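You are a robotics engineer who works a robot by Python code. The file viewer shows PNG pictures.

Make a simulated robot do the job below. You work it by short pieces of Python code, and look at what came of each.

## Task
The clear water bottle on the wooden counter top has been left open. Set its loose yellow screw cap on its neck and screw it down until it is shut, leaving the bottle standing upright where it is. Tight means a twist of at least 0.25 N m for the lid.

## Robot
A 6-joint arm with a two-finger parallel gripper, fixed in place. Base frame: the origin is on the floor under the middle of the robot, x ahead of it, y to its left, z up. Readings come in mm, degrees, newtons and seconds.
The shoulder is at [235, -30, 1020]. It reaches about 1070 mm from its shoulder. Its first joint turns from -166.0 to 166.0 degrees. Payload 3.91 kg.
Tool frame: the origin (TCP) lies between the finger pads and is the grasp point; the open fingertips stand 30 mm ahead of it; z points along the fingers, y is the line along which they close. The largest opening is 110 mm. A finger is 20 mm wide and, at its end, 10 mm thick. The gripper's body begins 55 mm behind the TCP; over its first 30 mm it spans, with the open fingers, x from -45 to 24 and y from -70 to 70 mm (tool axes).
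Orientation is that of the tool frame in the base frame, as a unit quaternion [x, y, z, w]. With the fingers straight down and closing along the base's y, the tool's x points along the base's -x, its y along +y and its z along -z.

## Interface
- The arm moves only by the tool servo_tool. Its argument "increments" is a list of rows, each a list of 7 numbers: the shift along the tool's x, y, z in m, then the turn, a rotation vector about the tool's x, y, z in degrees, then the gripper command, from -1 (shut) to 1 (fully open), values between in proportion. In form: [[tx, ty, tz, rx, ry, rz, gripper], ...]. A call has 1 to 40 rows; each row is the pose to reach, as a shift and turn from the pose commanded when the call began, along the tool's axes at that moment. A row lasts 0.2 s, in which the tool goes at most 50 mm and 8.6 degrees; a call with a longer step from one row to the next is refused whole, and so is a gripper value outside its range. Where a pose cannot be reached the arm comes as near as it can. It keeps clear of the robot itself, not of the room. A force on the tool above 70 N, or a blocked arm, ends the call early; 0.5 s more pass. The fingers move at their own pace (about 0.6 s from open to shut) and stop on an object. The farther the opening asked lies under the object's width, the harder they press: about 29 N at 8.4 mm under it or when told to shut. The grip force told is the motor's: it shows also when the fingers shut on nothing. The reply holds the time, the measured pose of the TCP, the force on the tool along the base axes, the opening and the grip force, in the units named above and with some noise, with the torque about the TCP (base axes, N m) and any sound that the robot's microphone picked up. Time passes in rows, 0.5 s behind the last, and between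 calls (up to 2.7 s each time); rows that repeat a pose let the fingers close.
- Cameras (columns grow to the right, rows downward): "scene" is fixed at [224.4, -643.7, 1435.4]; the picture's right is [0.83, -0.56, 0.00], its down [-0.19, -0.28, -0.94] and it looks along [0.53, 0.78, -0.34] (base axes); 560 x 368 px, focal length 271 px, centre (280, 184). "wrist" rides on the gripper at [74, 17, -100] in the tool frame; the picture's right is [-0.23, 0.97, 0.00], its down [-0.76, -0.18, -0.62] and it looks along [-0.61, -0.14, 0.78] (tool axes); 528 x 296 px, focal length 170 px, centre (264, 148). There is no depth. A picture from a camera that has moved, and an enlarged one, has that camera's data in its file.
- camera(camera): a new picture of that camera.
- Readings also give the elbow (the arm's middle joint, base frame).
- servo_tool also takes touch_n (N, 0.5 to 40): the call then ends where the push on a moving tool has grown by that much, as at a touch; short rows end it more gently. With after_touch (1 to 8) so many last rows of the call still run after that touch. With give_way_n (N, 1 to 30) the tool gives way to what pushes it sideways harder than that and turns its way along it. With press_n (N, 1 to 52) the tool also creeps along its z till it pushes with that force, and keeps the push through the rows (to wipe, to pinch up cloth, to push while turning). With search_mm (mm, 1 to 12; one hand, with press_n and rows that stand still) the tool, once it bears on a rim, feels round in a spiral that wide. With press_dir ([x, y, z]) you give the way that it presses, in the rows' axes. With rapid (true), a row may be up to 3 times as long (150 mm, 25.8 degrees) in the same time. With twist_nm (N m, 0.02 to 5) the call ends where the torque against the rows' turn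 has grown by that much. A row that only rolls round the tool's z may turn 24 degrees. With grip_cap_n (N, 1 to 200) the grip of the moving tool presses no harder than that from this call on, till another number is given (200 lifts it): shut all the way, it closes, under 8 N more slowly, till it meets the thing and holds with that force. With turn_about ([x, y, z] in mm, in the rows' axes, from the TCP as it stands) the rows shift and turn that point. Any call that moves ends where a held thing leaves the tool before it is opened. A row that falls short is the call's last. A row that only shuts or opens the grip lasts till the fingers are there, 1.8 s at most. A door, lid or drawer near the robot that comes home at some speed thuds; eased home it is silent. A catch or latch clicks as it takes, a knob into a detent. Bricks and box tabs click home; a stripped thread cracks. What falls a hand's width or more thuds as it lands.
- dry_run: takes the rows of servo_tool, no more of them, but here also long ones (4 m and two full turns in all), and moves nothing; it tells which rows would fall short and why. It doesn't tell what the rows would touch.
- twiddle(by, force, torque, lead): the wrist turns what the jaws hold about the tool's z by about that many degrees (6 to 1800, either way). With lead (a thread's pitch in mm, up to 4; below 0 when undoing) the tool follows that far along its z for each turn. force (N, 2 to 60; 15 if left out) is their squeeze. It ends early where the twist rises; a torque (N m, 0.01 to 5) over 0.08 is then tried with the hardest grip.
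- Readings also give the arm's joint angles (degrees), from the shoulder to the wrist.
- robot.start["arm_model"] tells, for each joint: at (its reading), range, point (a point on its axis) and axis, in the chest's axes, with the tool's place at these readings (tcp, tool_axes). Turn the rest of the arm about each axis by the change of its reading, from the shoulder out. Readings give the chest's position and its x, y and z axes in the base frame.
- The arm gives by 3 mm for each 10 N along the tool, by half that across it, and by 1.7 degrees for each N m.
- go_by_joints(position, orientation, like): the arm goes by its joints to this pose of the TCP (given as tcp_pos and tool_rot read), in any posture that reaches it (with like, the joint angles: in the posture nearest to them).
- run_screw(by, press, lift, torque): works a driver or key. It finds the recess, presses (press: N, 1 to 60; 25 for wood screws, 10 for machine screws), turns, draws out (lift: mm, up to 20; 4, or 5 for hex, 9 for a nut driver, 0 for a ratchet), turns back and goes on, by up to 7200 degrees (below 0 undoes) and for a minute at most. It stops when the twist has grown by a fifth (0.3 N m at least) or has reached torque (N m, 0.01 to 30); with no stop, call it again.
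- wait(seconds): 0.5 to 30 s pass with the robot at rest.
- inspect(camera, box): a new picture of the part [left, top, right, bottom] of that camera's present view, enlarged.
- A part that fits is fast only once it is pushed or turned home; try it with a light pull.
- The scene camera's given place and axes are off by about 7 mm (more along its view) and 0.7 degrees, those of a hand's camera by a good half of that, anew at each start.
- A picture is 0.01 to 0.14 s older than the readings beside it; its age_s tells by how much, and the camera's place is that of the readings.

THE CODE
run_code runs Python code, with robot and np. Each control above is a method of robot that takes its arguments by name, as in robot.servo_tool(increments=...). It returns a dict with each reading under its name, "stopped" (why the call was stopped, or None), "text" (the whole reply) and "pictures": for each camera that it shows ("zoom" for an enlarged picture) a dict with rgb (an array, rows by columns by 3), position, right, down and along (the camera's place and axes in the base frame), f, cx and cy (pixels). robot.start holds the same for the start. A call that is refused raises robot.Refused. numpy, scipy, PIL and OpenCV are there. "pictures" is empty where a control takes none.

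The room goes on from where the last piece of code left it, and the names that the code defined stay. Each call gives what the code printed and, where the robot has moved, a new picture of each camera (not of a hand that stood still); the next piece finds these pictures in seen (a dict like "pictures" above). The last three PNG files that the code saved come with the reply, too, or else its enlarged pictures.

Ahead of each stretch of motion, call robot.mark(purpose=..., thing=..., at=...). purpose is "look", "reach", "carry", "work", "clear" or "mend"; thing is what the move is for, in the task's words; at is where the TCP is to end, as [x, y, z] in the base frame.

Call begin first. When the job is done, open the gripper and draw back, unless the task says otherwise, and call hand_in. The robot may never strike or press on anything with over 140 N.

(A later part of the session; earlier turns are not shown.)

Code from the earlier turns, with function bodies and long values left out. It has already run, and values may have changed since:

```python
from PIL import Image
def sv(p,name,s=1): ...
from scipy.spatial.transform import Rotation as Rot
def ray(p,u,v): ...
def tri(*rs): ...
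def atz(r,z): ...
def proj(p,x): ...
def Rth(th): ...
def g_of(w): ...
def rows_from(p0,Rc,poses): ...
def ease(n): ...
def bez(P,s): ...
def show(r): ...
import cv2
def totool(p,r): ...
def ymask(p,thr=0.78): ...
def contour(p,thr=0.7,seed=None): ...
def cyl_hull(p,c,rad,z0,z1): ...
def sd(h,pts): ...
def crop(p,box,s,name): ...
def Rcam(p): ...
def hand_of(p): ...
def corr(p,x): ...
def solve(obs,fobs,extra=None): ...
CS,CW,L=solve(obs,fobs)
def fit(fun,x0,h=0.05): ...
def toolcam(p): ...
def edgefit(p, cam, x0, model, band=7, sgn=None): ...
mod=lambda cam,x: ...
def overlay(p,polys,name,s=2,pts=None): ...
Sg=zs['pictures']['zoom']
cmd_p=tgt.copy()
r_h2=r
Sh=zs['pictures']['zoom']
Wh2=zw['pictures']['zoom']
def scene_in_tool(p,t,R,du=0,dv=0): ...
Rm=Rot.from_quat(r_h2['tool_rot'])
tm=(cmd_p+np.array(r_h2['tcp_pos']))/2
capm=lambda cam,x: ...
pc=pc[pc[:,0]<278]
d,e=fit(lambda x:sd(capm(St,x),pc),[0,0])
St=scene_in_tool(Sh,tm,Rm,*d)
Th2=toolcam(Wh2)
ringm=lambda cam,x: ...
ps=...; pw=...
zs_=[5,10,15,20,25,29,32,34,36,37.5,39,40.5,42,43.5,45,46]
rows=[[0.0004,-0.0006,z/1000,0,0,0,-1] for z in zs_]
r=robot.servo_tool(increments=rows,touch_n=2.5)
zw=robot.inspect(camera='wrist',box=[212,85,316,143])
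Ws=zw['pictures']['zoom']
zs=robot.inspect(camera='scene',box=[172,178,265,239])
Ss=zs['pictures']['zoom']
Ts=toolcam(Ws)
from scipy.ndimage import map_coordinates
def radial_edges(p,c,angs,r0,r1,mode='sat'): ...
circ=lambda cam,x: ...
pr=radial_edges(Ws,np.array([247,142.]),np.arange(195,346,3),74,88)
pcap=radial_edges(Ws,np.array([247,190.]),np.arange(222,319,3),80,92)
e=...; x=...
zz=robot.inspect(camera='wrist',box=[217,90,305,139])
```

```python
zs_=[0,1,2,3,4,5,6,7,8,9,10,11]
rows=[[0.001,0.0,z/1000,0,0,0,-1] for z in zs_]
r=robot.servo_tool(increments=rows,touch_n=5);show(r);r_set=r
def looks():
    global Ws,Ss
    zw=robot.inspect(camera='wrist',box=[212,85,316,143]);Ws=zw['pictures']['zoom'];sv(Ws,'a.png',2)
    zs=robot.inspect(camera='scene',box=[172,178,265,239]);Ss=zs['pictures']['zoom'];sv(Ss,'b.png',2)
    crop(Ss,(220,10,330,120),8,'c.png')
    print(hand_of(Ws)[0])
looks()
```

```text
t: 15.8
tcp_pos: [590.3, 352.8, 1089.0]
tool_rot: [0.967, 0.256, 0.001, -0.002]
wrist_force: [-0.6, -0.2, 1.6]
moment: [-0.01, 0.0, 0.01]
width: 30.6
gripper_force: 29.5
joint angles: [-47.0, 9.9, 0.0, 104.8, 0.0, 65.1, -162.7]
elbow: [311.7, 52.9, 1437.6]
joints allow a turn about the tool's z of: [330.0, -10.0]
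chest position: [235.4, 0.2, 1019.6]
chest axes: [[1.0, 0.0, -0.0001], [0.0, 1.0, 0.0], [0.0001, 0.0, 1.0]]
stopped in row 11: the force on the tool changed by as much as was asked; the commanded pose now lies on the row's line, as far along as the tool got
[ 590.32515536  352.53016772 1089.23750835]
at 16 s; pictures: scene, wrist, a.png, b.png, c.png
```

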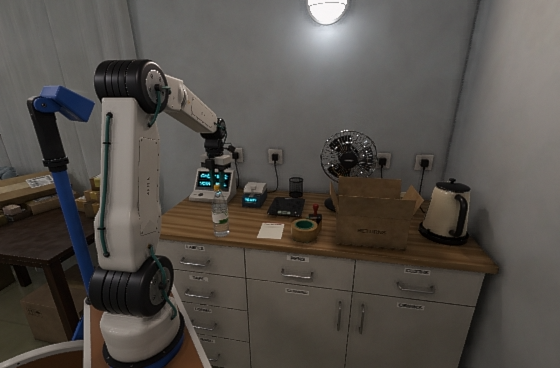

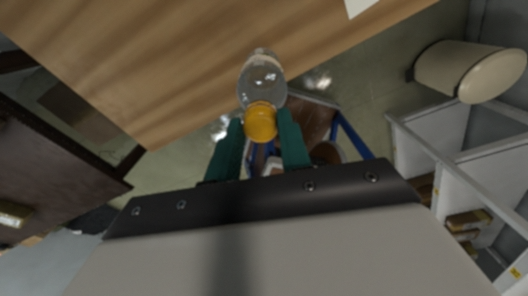

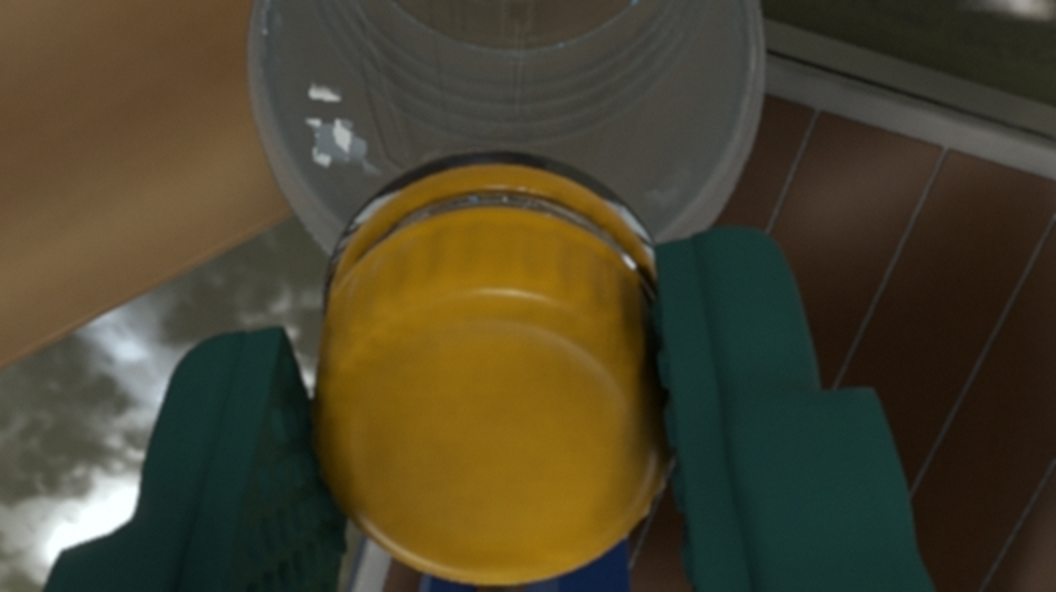

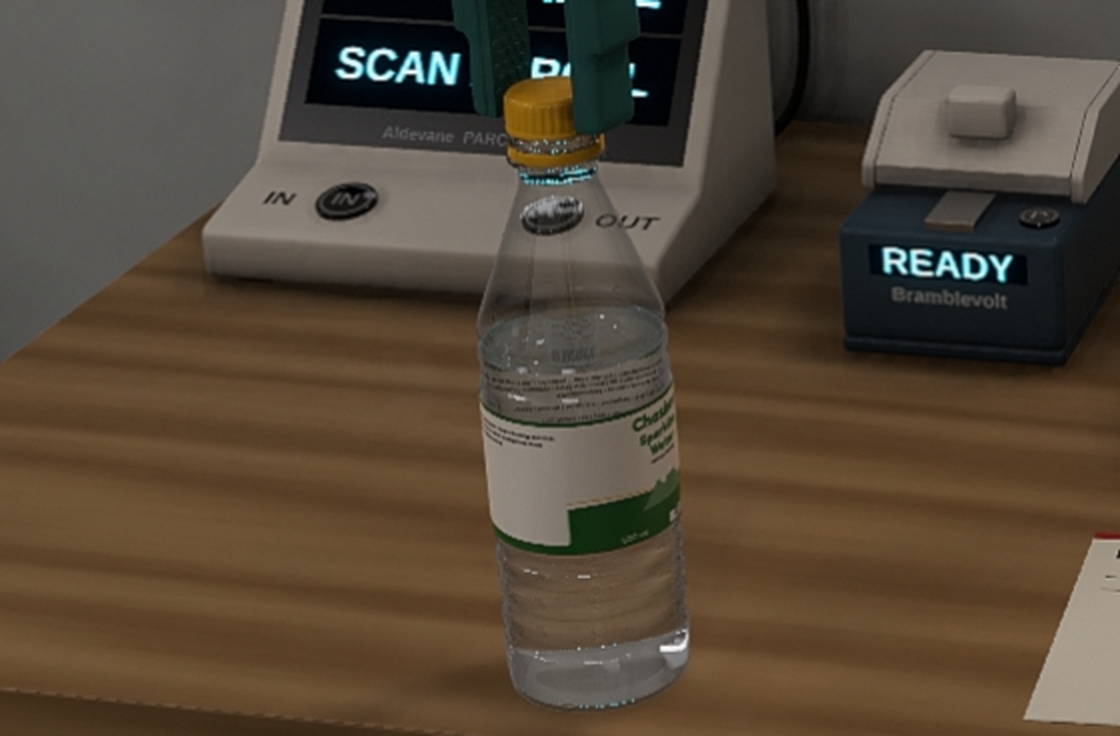

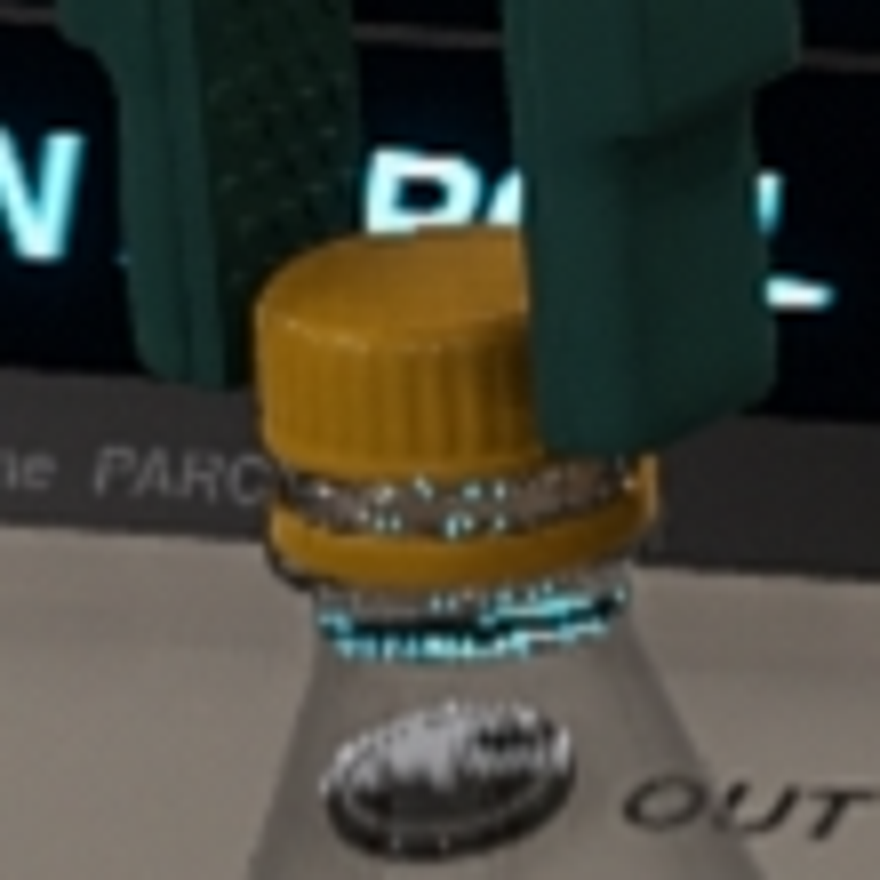

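```python
robot.mark(purpose='work',thing='yellow screw cap',at=[590.5,352.5,1086])
steps=[0,4,9]+[15]*20+[8,4]
ang=np.cumsum(steps);print(ang[-1])
rows=[[0,0,0,0,0,float(a),-1] for a in ang]
r=robot.servo_tool(increments=rows,press_n=15,twist_nm=0.15);show(r);r_t1=r
looks()
```

```text
325
t: 20.8
tcp_pos: [593.3, 353.9, 1086.7]
tool_rot: [0.592, 0.806, 0.004, 0.004]
wrist_force: [1.2, -0.3, 1.0]
moment: [-0.02, -0.1, 0.0]
width: 30.6
gripper_force: 29.2
joint angles: [-47.1, 10.1, 0.0, 105.0, -0.4, 64.4, 120.0]
elbow: [314.3, 57.0, 1436.2]
joints allow a turn about the tool's z of: [50.0, -290.0]
chest position: [235.4, 0.1, 1019.6]
chest axes: [[1.0, -0.0001, -0.0001], [0.0001, 1.0, 0.0], [0.0001, 0.0, 1.0]]
stopped in row 22: the torque grew by the amount asked; the commanded pose is now the measured one
[ 591.71742343  353.41018555 1085.89572813]
at 21 s; pictures: scene, wrist, a.png, b.png, c.png
```

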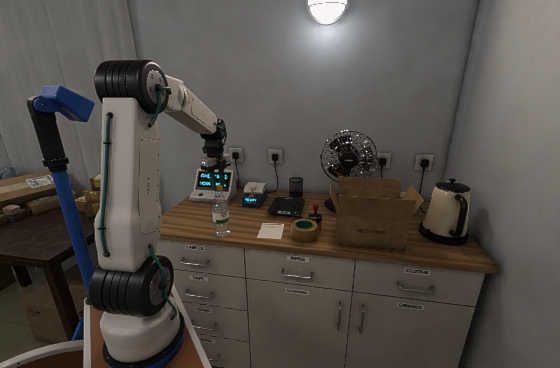

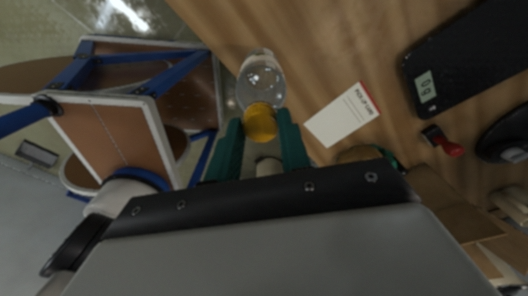

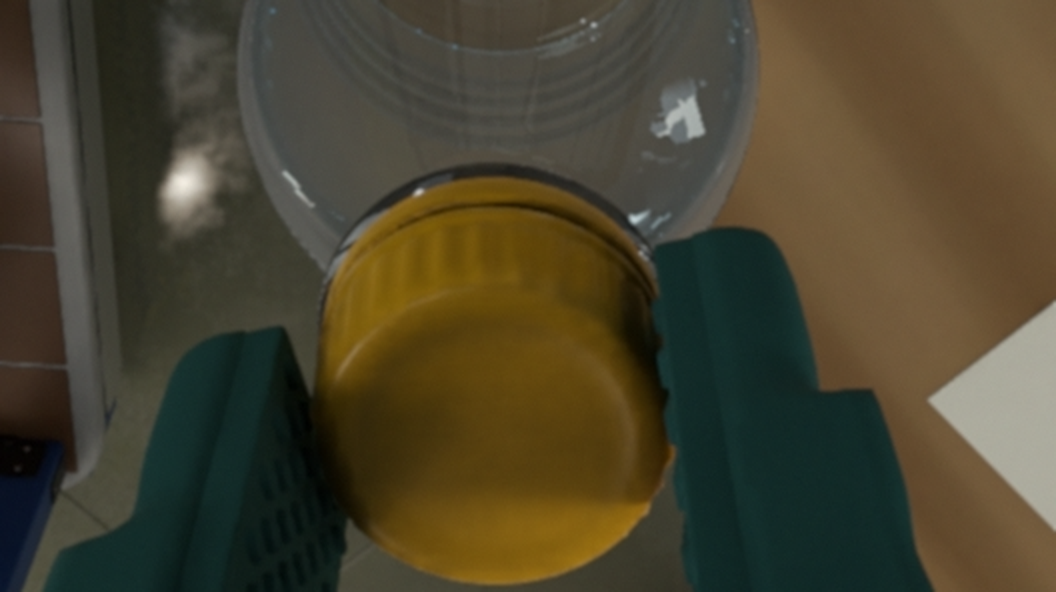

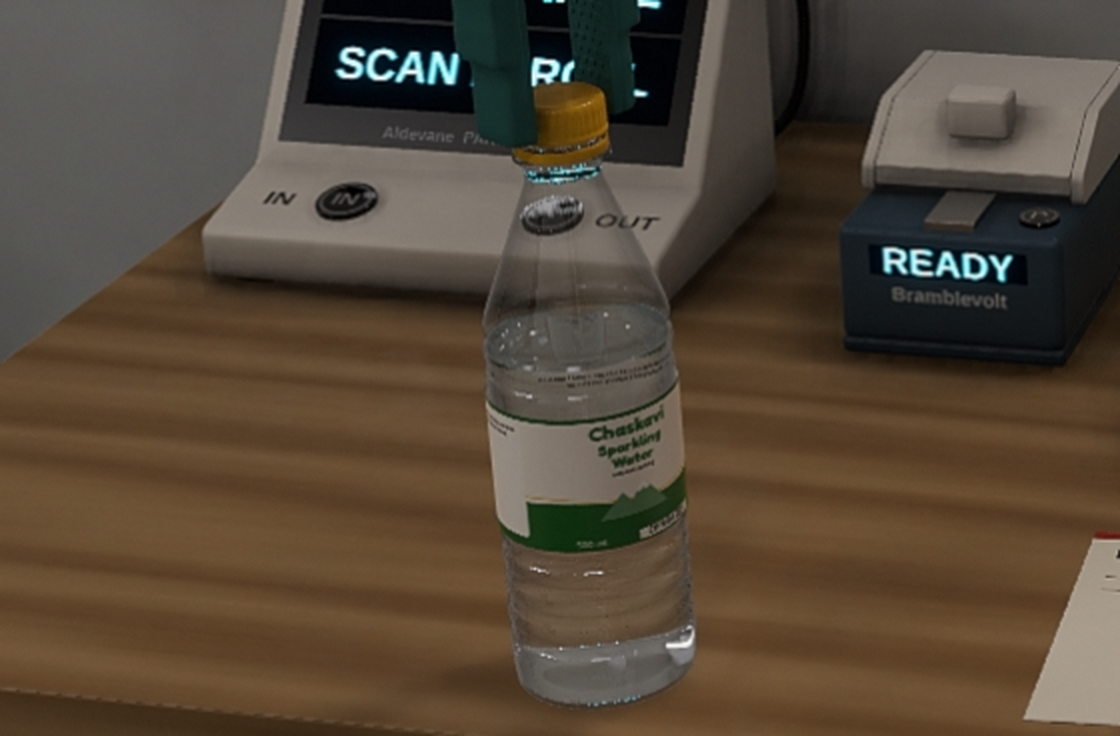

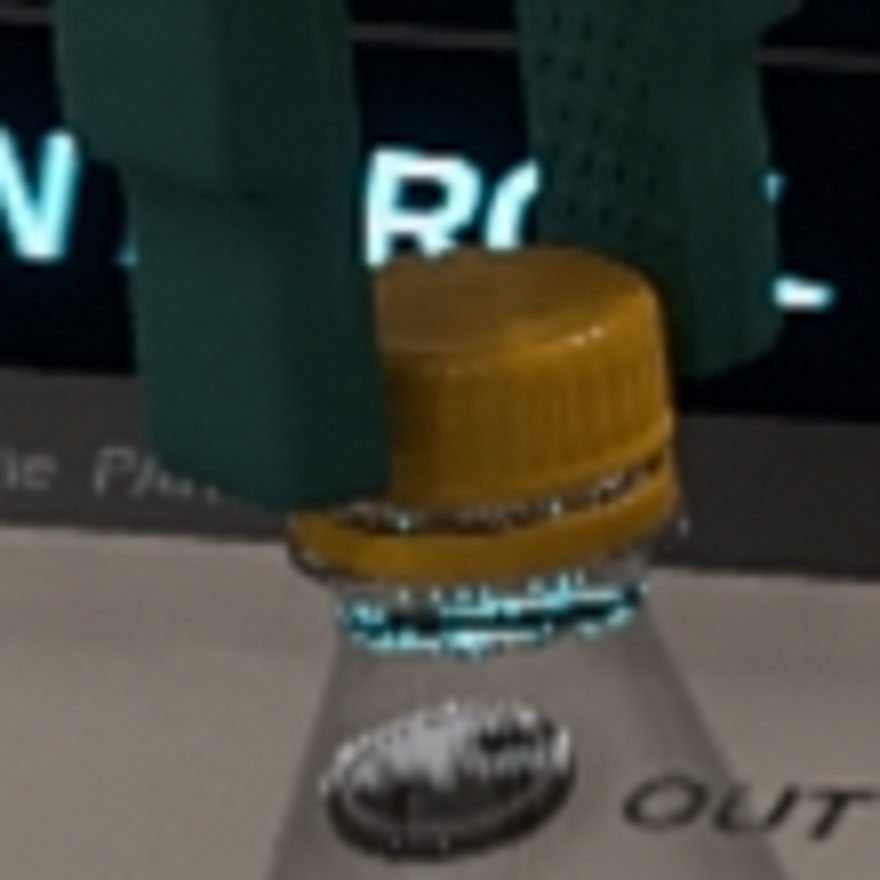

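```python
zs=robot.inspect(camera='scene',box=[140,180,233,241]);Sn=zs['pictures']['zoom']
def side(ps,box,s,name):
    ims=[Image.fromarray(np.asarray(p['rgb']).astype('uint8')).crop(box).resize(((box[2]-box[0])*s,(box[3]-box[1])*s),Image.BICUBIC) for p in ps]
    o=Image.new('RGB',(sum(i.width for i in ims),ims[0].height))
    for k,i in enumerate(ims):o.paste(i,(k*i.width,0))
    o=Image.fromarray(np.clip(np.asarray(o)*1.5,0,255).astype('uint8'));o.save(name)
side([Sg,Sn],(425,170,550,355),5,'a.png')
side([Sg,Sn],(425,15,550,200),5,'b.png')
print(Rot.from_quat(r_t1['tool_rot']).apply([0,0,1]),hand_of(Ws)[1].apply([0,0,1]))
```

```text
[ 0.01118252  0.00171177 -0.99993601] [ 0.00716681  0.0045796  -0.99996383]
at 21 s; pictures: a.png, b.png
```

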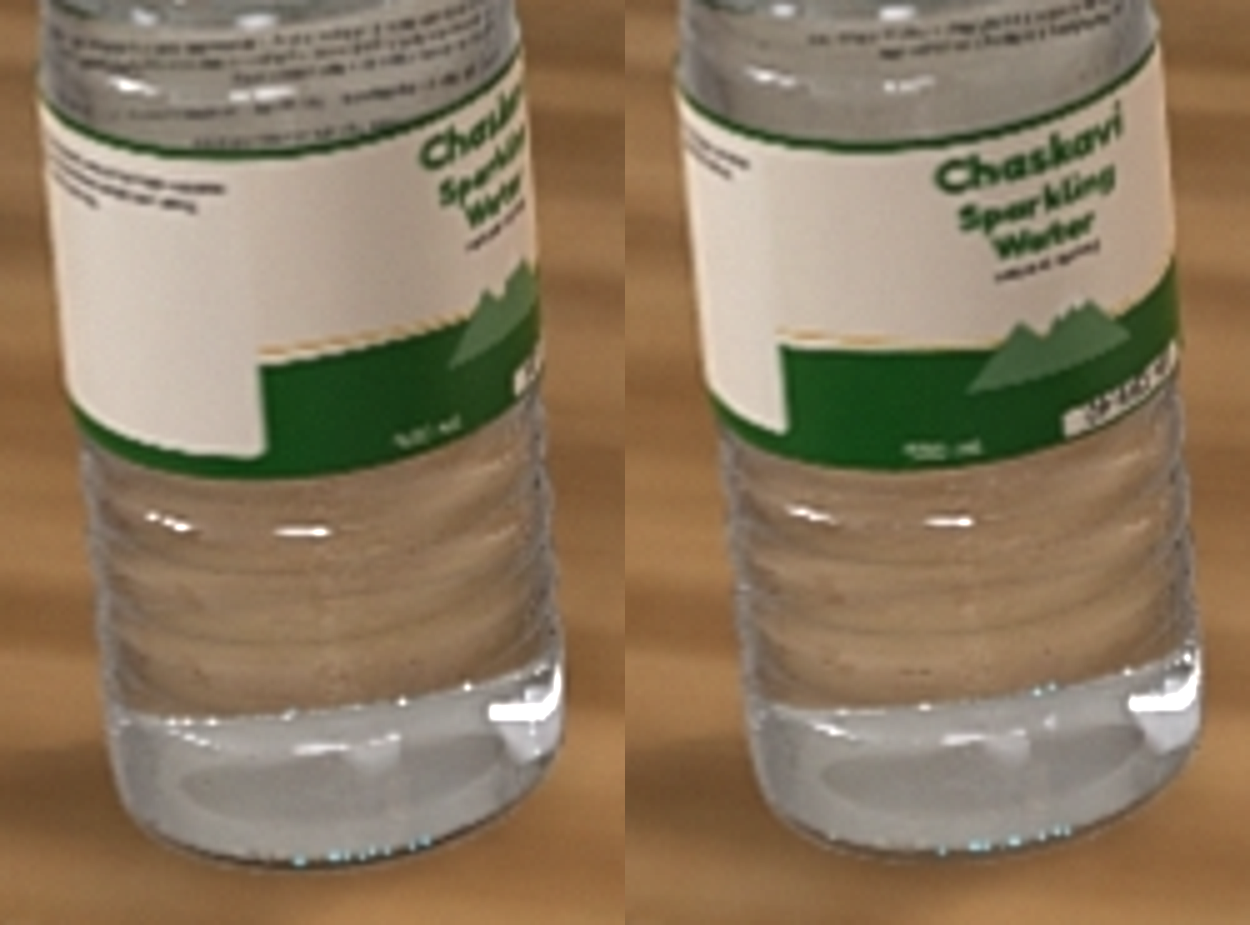

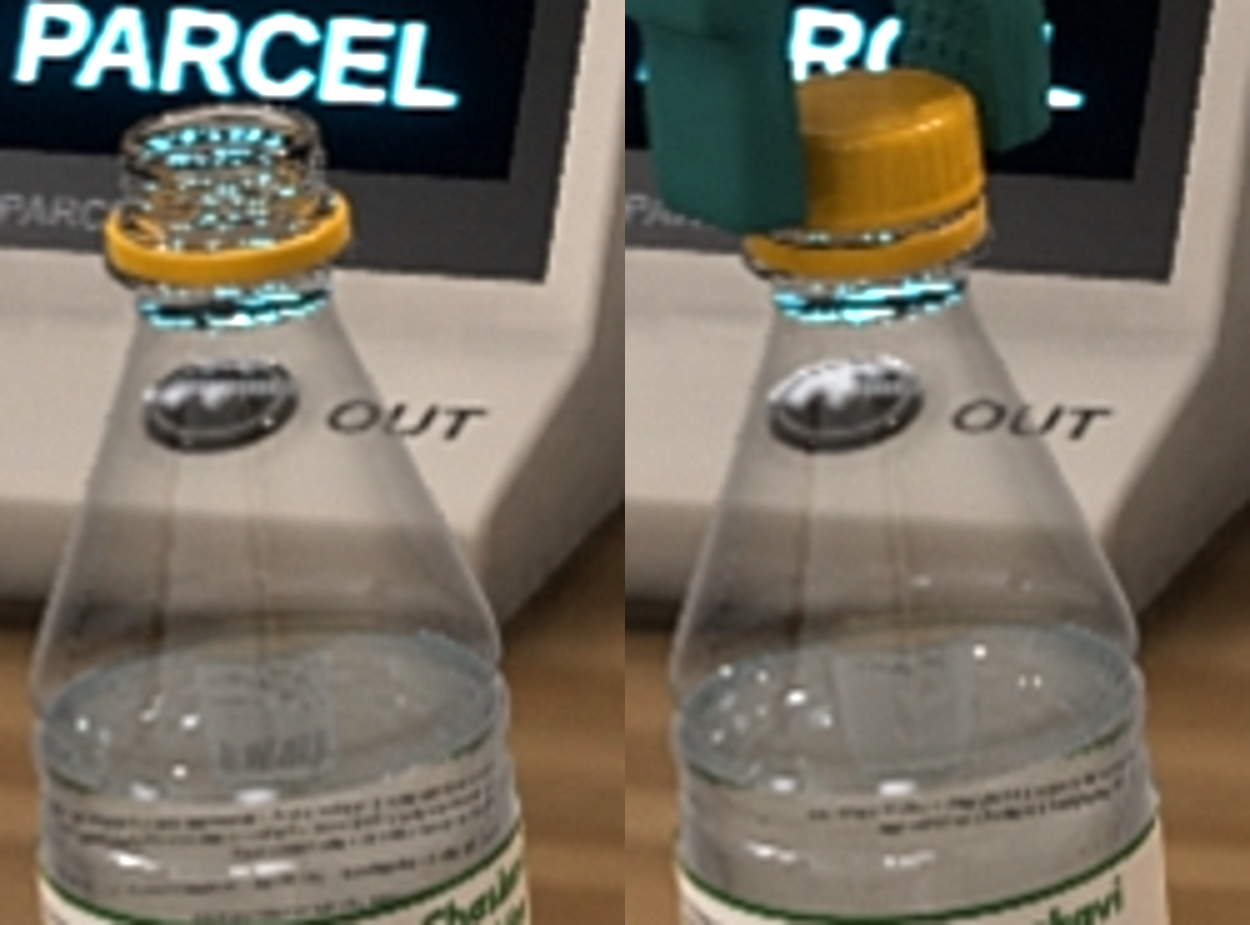

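```python
Rn=Rot.from_quat(r_t1['tool_rot'])
zc=np.array([0.008,0.003,-1.0]);zc/=np.linalg.norm(zc)
lev=Rn.inv().apply(np.degrees(np.cross(zc,[0,0,-1.])))
sh=Rn.inv().apply([1.0,0.7,0])/1000
print(lev,sh)
ang=[0,0,0,0]+list(np.arange(1,17)*1.5)
rows=[[float(sh[0]),float(sh[1]),0,*map(float,(Rot.from_rotvec(lev,degrees=True)*Rot.from_rotvec([0,0,a],degrees=True)).as_rotvec(degrees=True)),-1] for a in ang]
r=robot.servo_tool(increments=rows,press_n=40,twist_nm=0.32);show(r);r_t2=r
Sprev=Sn
looks()
Sn=robot.inspect(camera='scene',box=[140,180,233,241])['pictures']['zoom']
side([Sprev,Sn],(425,170,550,355),5,'b.png')
```

```text
[ 0.48877692 -0.0268924  -0.00113747] [3.68814516e-04 1.16353881e-03 1.23807657e-05]
t: 25.1
tcp_pos: [592.8, 356.1, 1079.0]
tool_rot: [0.743, 0.669, 0.004, -0.003]
wrist_force: [-1.9, 1.4, 37.1]
moment: [0.01, 0.06, 0.27]
width: 30.6
gripper_force: 28.6
joint angles: [-46.9, 10.8, 0.0, 105.2, 0.4, 63.6, 142.5]
elbow: [316.2, 57.7, 1434.6]
joints allow a turn about the tool's z of: [30.0, -310.0]
chest position: [234.5, 0.9, 1020.9]
chest axes: [[1.0, 0.0, 0.0008], [0.0, 1.0, 0.0004], [-0.0008, -0.0004, 1.0]]
[ 592.76778397  355.21326027 1078.92832331]
at 25 s; pictures: scene, wrist, a.png, c.png, b.png
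```

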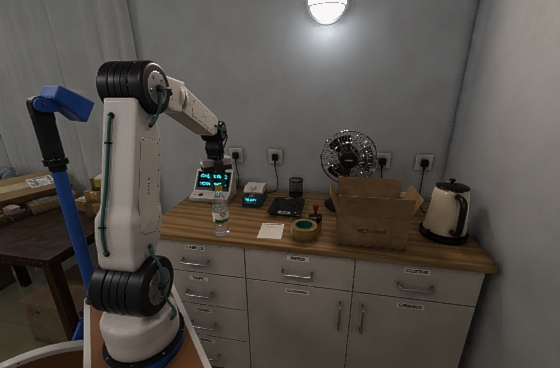

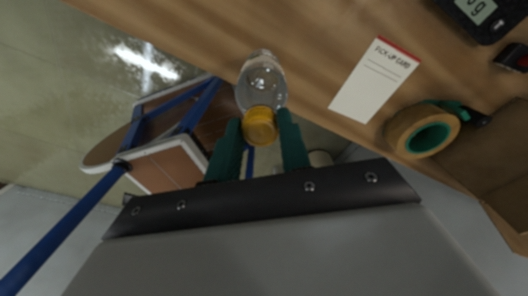

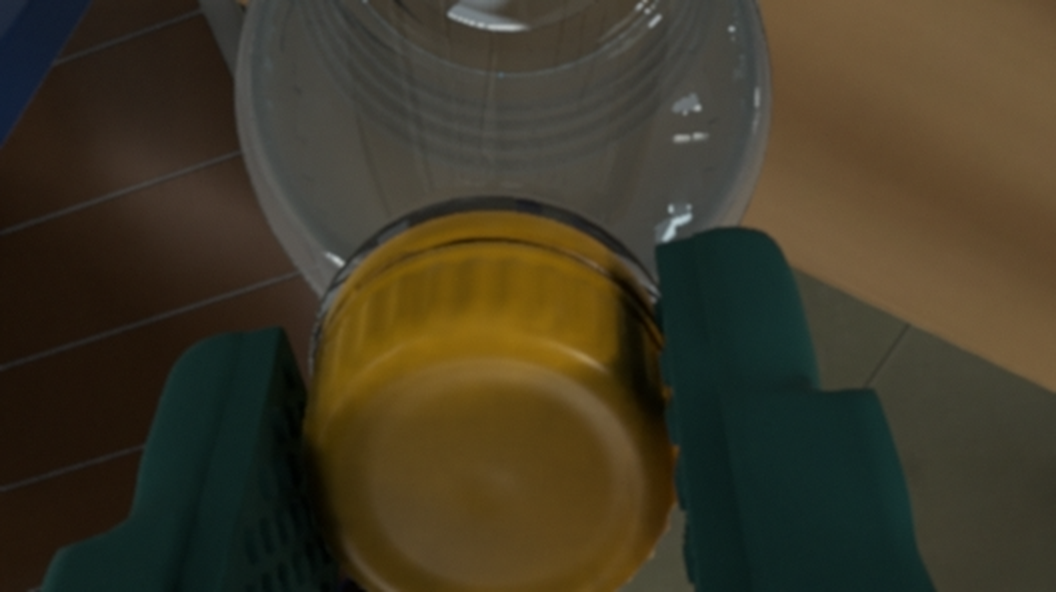

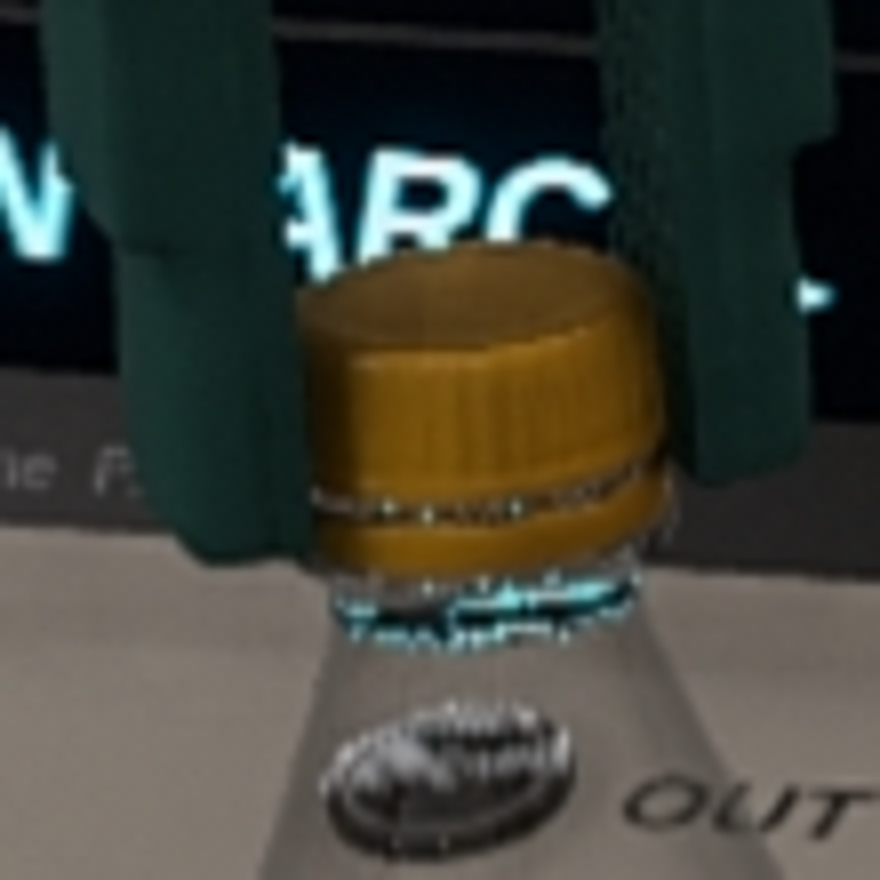

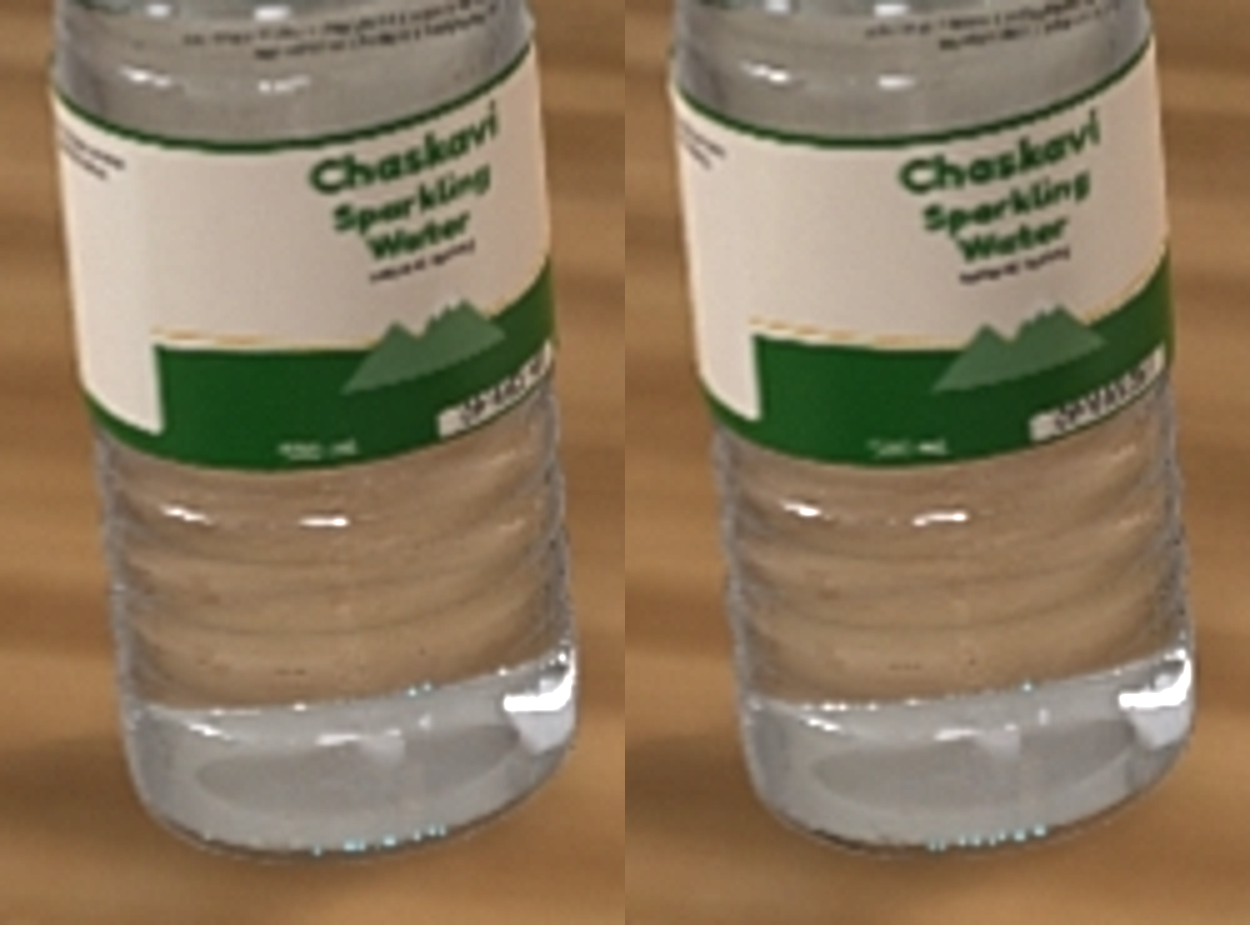

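```python
robot.mark(purpose='mend',thing='water bottle (turn it back as it stood)',at=[592.8,355.5,1079])
rows=[[0,0,0,0,0,float(a),-1] for a in (-0.5,-0.5,-0.5,-0.5,-5,-15,-27,-37,-42)]
r=robot.servo_tool(increments=rows,press_n=1.5);show(r);r_b=r
Sprev=Sn
looks()
Sn=robot.inspect(camera='scene',box=[140,180,233,241])['pictures']['zoom']
side([Sg,Sn],(425,170,550,355),5,'b.png')
```

```text
t: 27.4
tcp_pos: [593.4, 354.8, 1079.1]
tool_rot: [0.457, 0.89, -0.004, -0.003]
wrist_force: [-2.3, -0.9, 0.1]
moment: [-0.16, 0.36, 0.01]
width: 30.6
gripper_force: 28.7
joint angles: [-47.0, 10.9, 0.0, 105.0, 0.2, 64.6, 101.3]
elbow: [316.5, 58.5, 1431.1]
joints allow a turn about the tool's z of: [70.0, -270.0]
chest position: [235.5, -0.7, 1020.3]
chest axes: [[1.0, 0.0, 0.0], [0.0, 1.0, -0.0001], [0.0, 0.0001, 1.0]]
[ 592.64739755  354.13670899 1079.22886692]
at 27 s; pictures: scene, wrist, a.png, c.png, b.png
```

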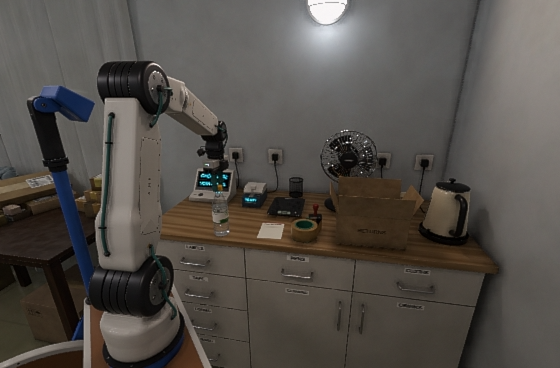

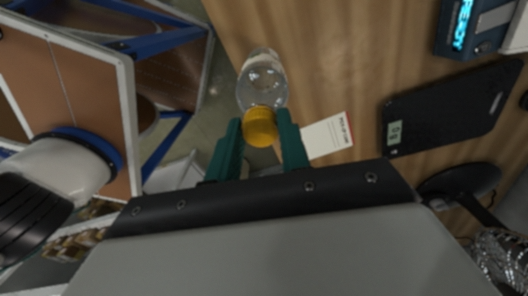

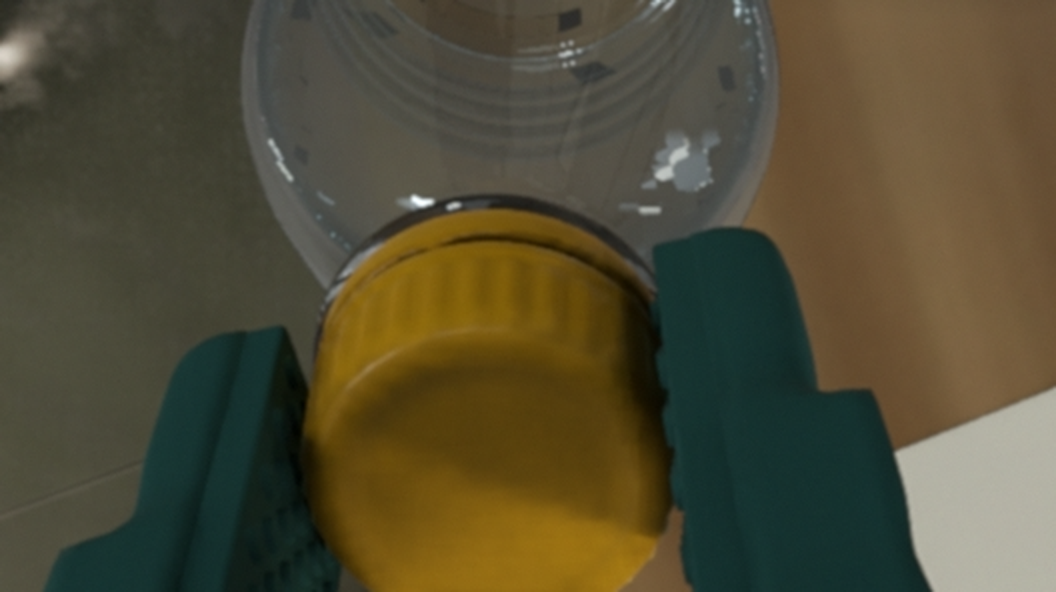

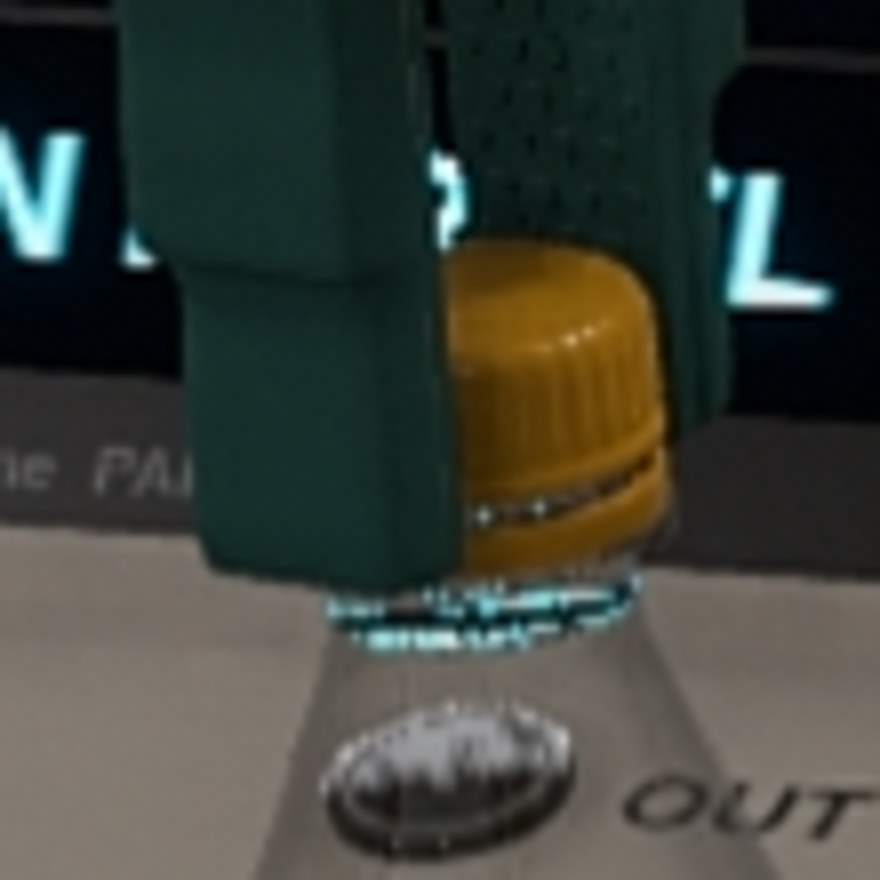

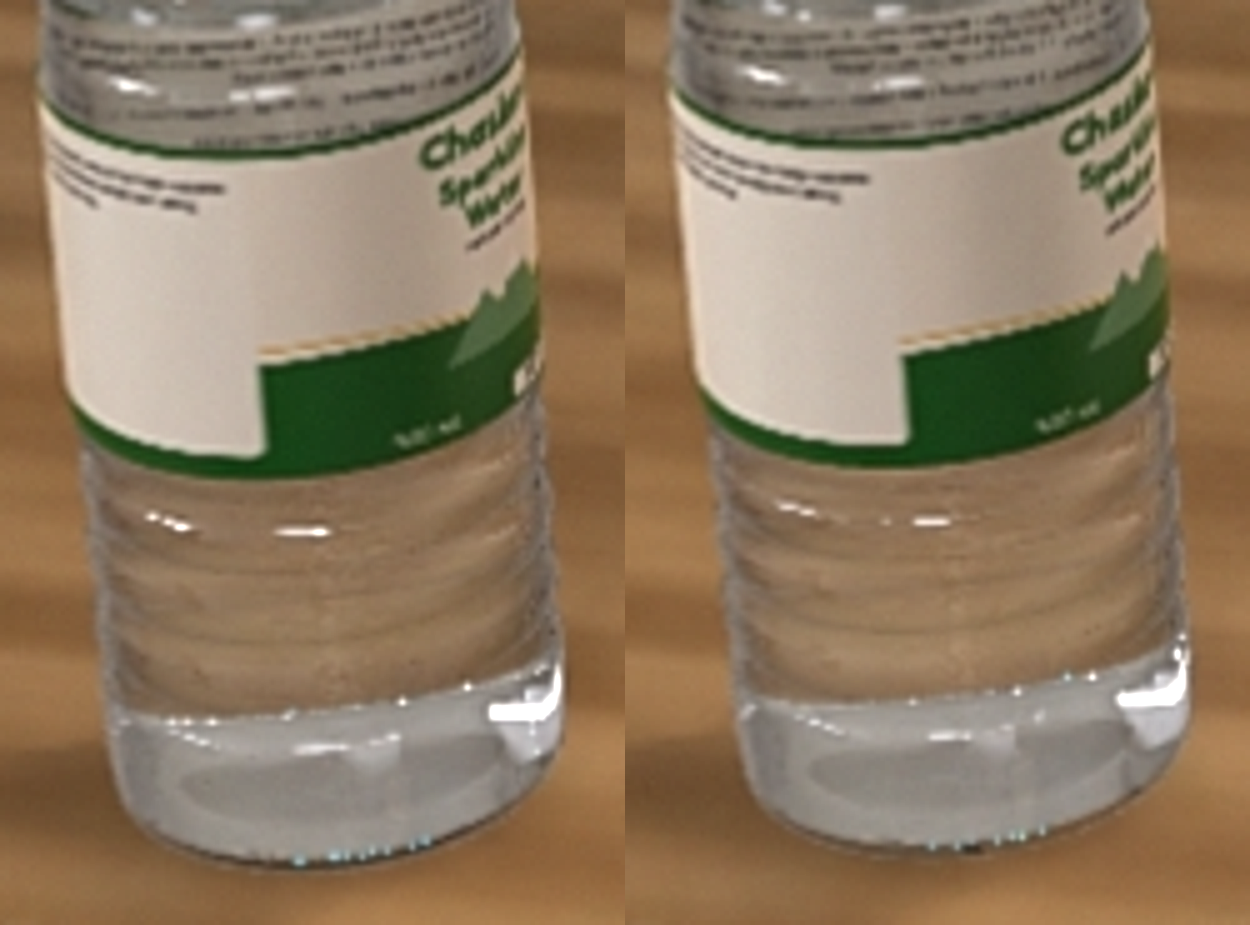

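```python
robot.mark(purpose='reach',thing='top of the yellow screw cap',at=[592.5,355,1097])
g1=g_of(42);g2=g_of(15)
rows=[[0,0,0,0,0,0,g1],[0,0,0,0,0,0,g1],[0,0,-0.004,0,0,0,g1],[0,0,-0.014,0,0,0,g1],[0,0,-0.023,0,0,0,g1],[0,0,-0.025,0,0,0,g2],[0,0,-0.025,0,0,0,g2]]
r=robot.servo_tool(increments=rows);show(r);r_u=r
zw=robot.inspect(camera='wrist',box=[212,85,316,143]);Ws=zw['pictures']['zoom'];sv(Ws,'a.png',2)
zs=robot.inspect(camera='scene',box=[172,172,265,233]);Ss=zs['pictures']['zoom'];sv(Ss,'b.png',2)
crop(Ss,(220,36,330,146),8,'c.png');print(hand_of(Ws)[0],hand_of(Ws)[1].apply([0,0,1]))
```

```text
t: 29.7
tcp_pos: [593.4, 354.5, 1105.5]
tool_rot: [0.458, 0.889, -0.001, 0.0]
wrist_force: [-0.1, -0.6, 0.5]
moment: [0.04, -0.01, -0.02]
width: 15.4
gripper_force: 0.1
joint angles: [-47.0, 9.6, 0.0, 103.0, 0.0, 67.4, 101.4]
elbow: [311.0, 48.9, 1438.2]
joints allow a turn about the tool's z of: [70.0, -270.0]
chest position: [235.6, -0.7, 1020.3]
chest axes: [[1.0, 0.0, -0.0001], [0.0, 1.0, -0.0001], [0.0001, 0.0001, 1.0]]
[ 591.69229827  354.01542601 1104.20121091] [-0.0042602   0.00107237 -0.99999035]
at 30 s; pictures: scene, wrist, a.png, b.png, c.png
```

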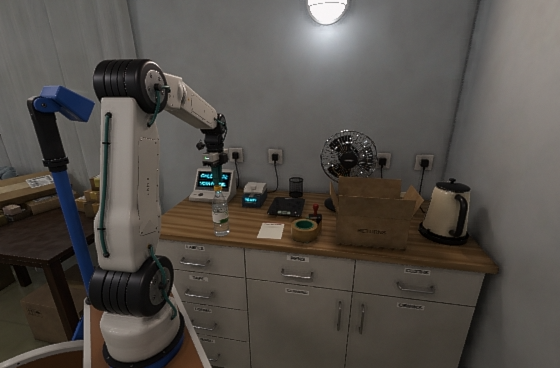

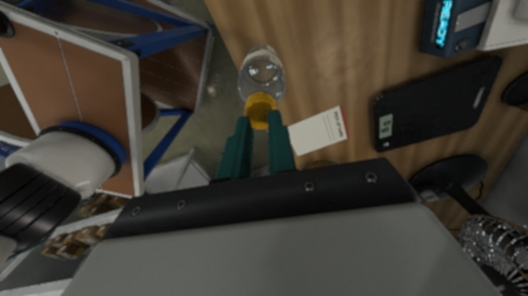

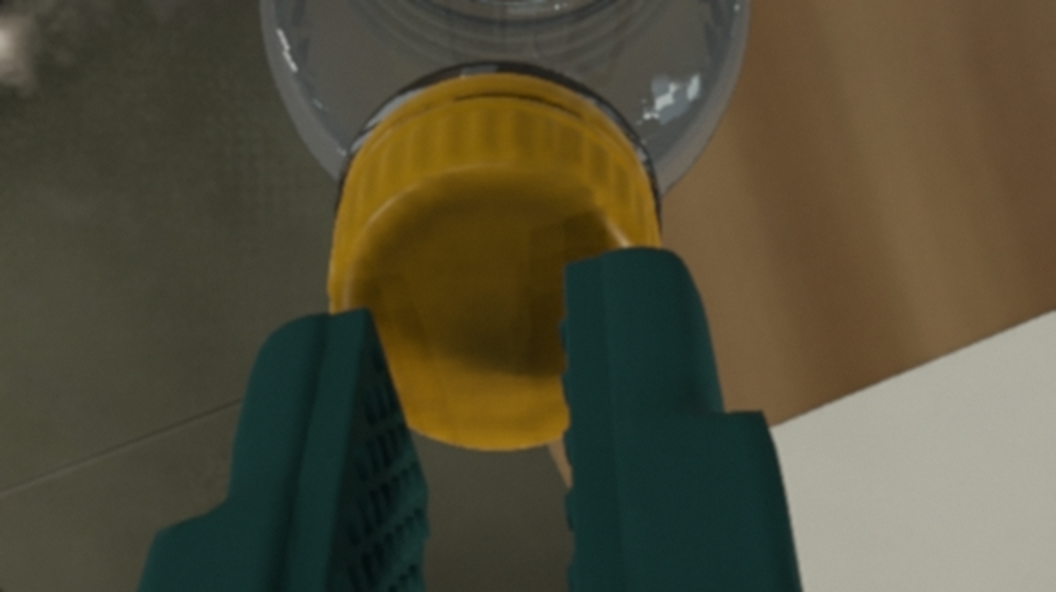

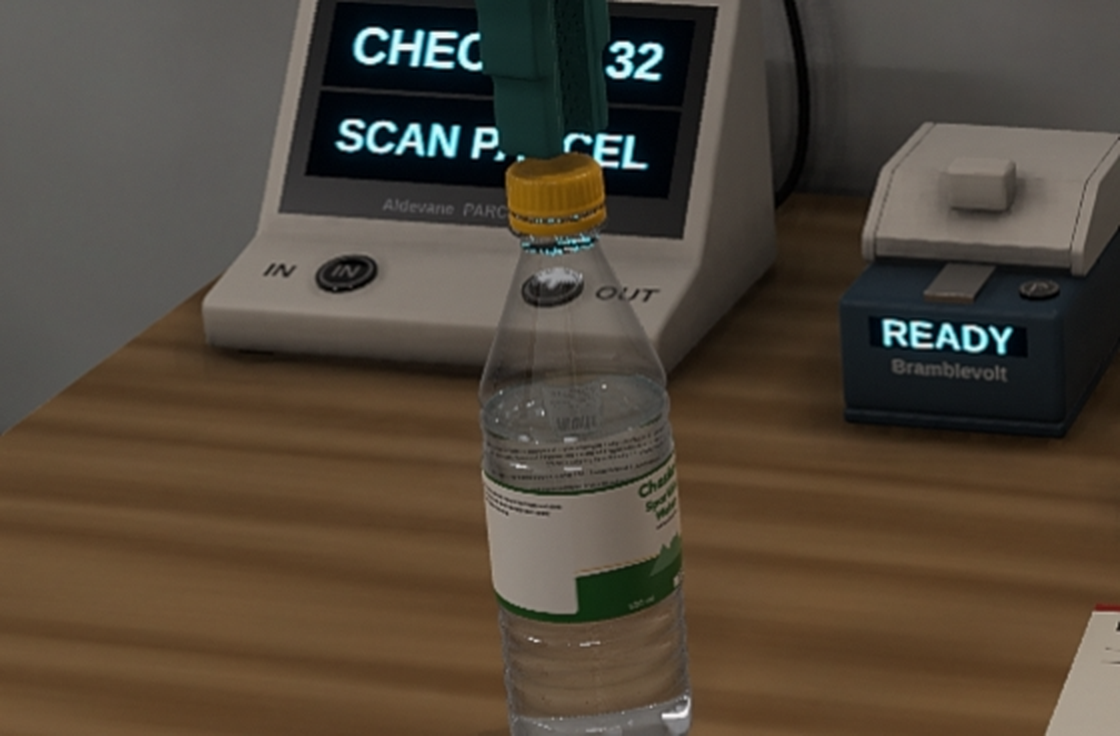

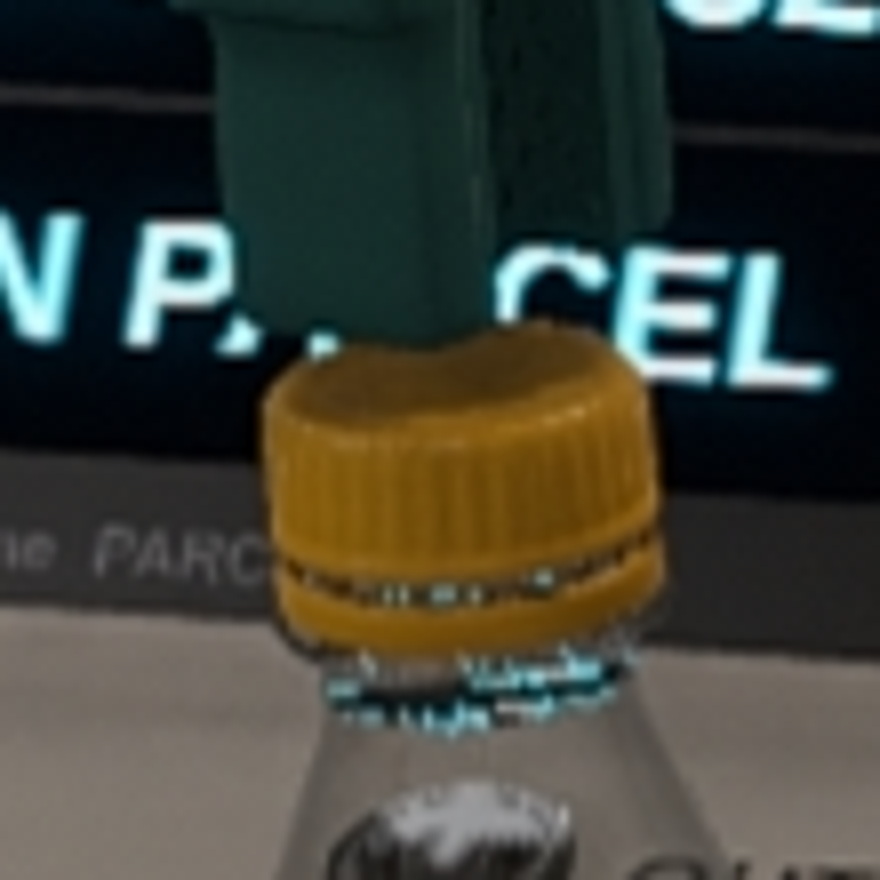

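```python
Ts=toolcam(Ws)
pr=radial_edges(Ws,np.array([248,116.]),np.arange(215,326,3),72,86)
pf=radial_edges(Ws,np.array([248,150.]),np.arange(72,122,3),66,80)
ps_=radial_edges(Ws,np.array([248,140.]),np.arange(172,200,3),76,90)
for zt in (37,38,39,40):
    x,e=fit(lambda x:sd(circ(Ts,[x[0],x[1],zt+18.3,15.2]),pr),[0,0])
    x2,e2=fit(lambda x:sd(circ(Ts,[x[0],x[1],zt+1.3,15.15]),np.r_[pf,ps_]),[0,0]);print(zt,'ring',x,e,'top',x2,e2)
overlay(Ws,[],'a.png',pts=np.r_[pr,pf,ps_])
St=scene_in_tool(Ss,(np.array(r_u['tcp_pos'])+hand_of(Ws)[0])/2,Rot.from_quat(r_u['tool_rot']),-1,0)
fing=[[proj(St,[sx*9.5,sy*y,30]) for sx,y in[(1,8),(1,17),(-1,17),(-1,8)]] for sy in(1,-1)]
overlay(Ss,fing+[cyl_hull(St,[0,0],15.6,38.5,51)],'b.png',s=8);Image.open('b.png').crop((220*8,36*8,330*8,146*8)).save('b.png')
```

```text
37 ring [2.5866827  0.70826011] 0.2898305333581061 top [3.1628254  0.86457982] 1.0341281288015782
38 ring [2.24454764 0.60798268] 0.2833794400777824 top [2.60189604 0.58207003] 1.1100918962625783
39 ring [1.90253875 0.50766748] 0.29523045529747216 top [2.03613399 0.29562724] 1.1961439952087725
40 ring [1.56051688 0.40741856] 0.32616385447957286 top [1.4709689  0.00847249] 1.2867153464057268
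at 30 s; pictures: a.png, b.png
```

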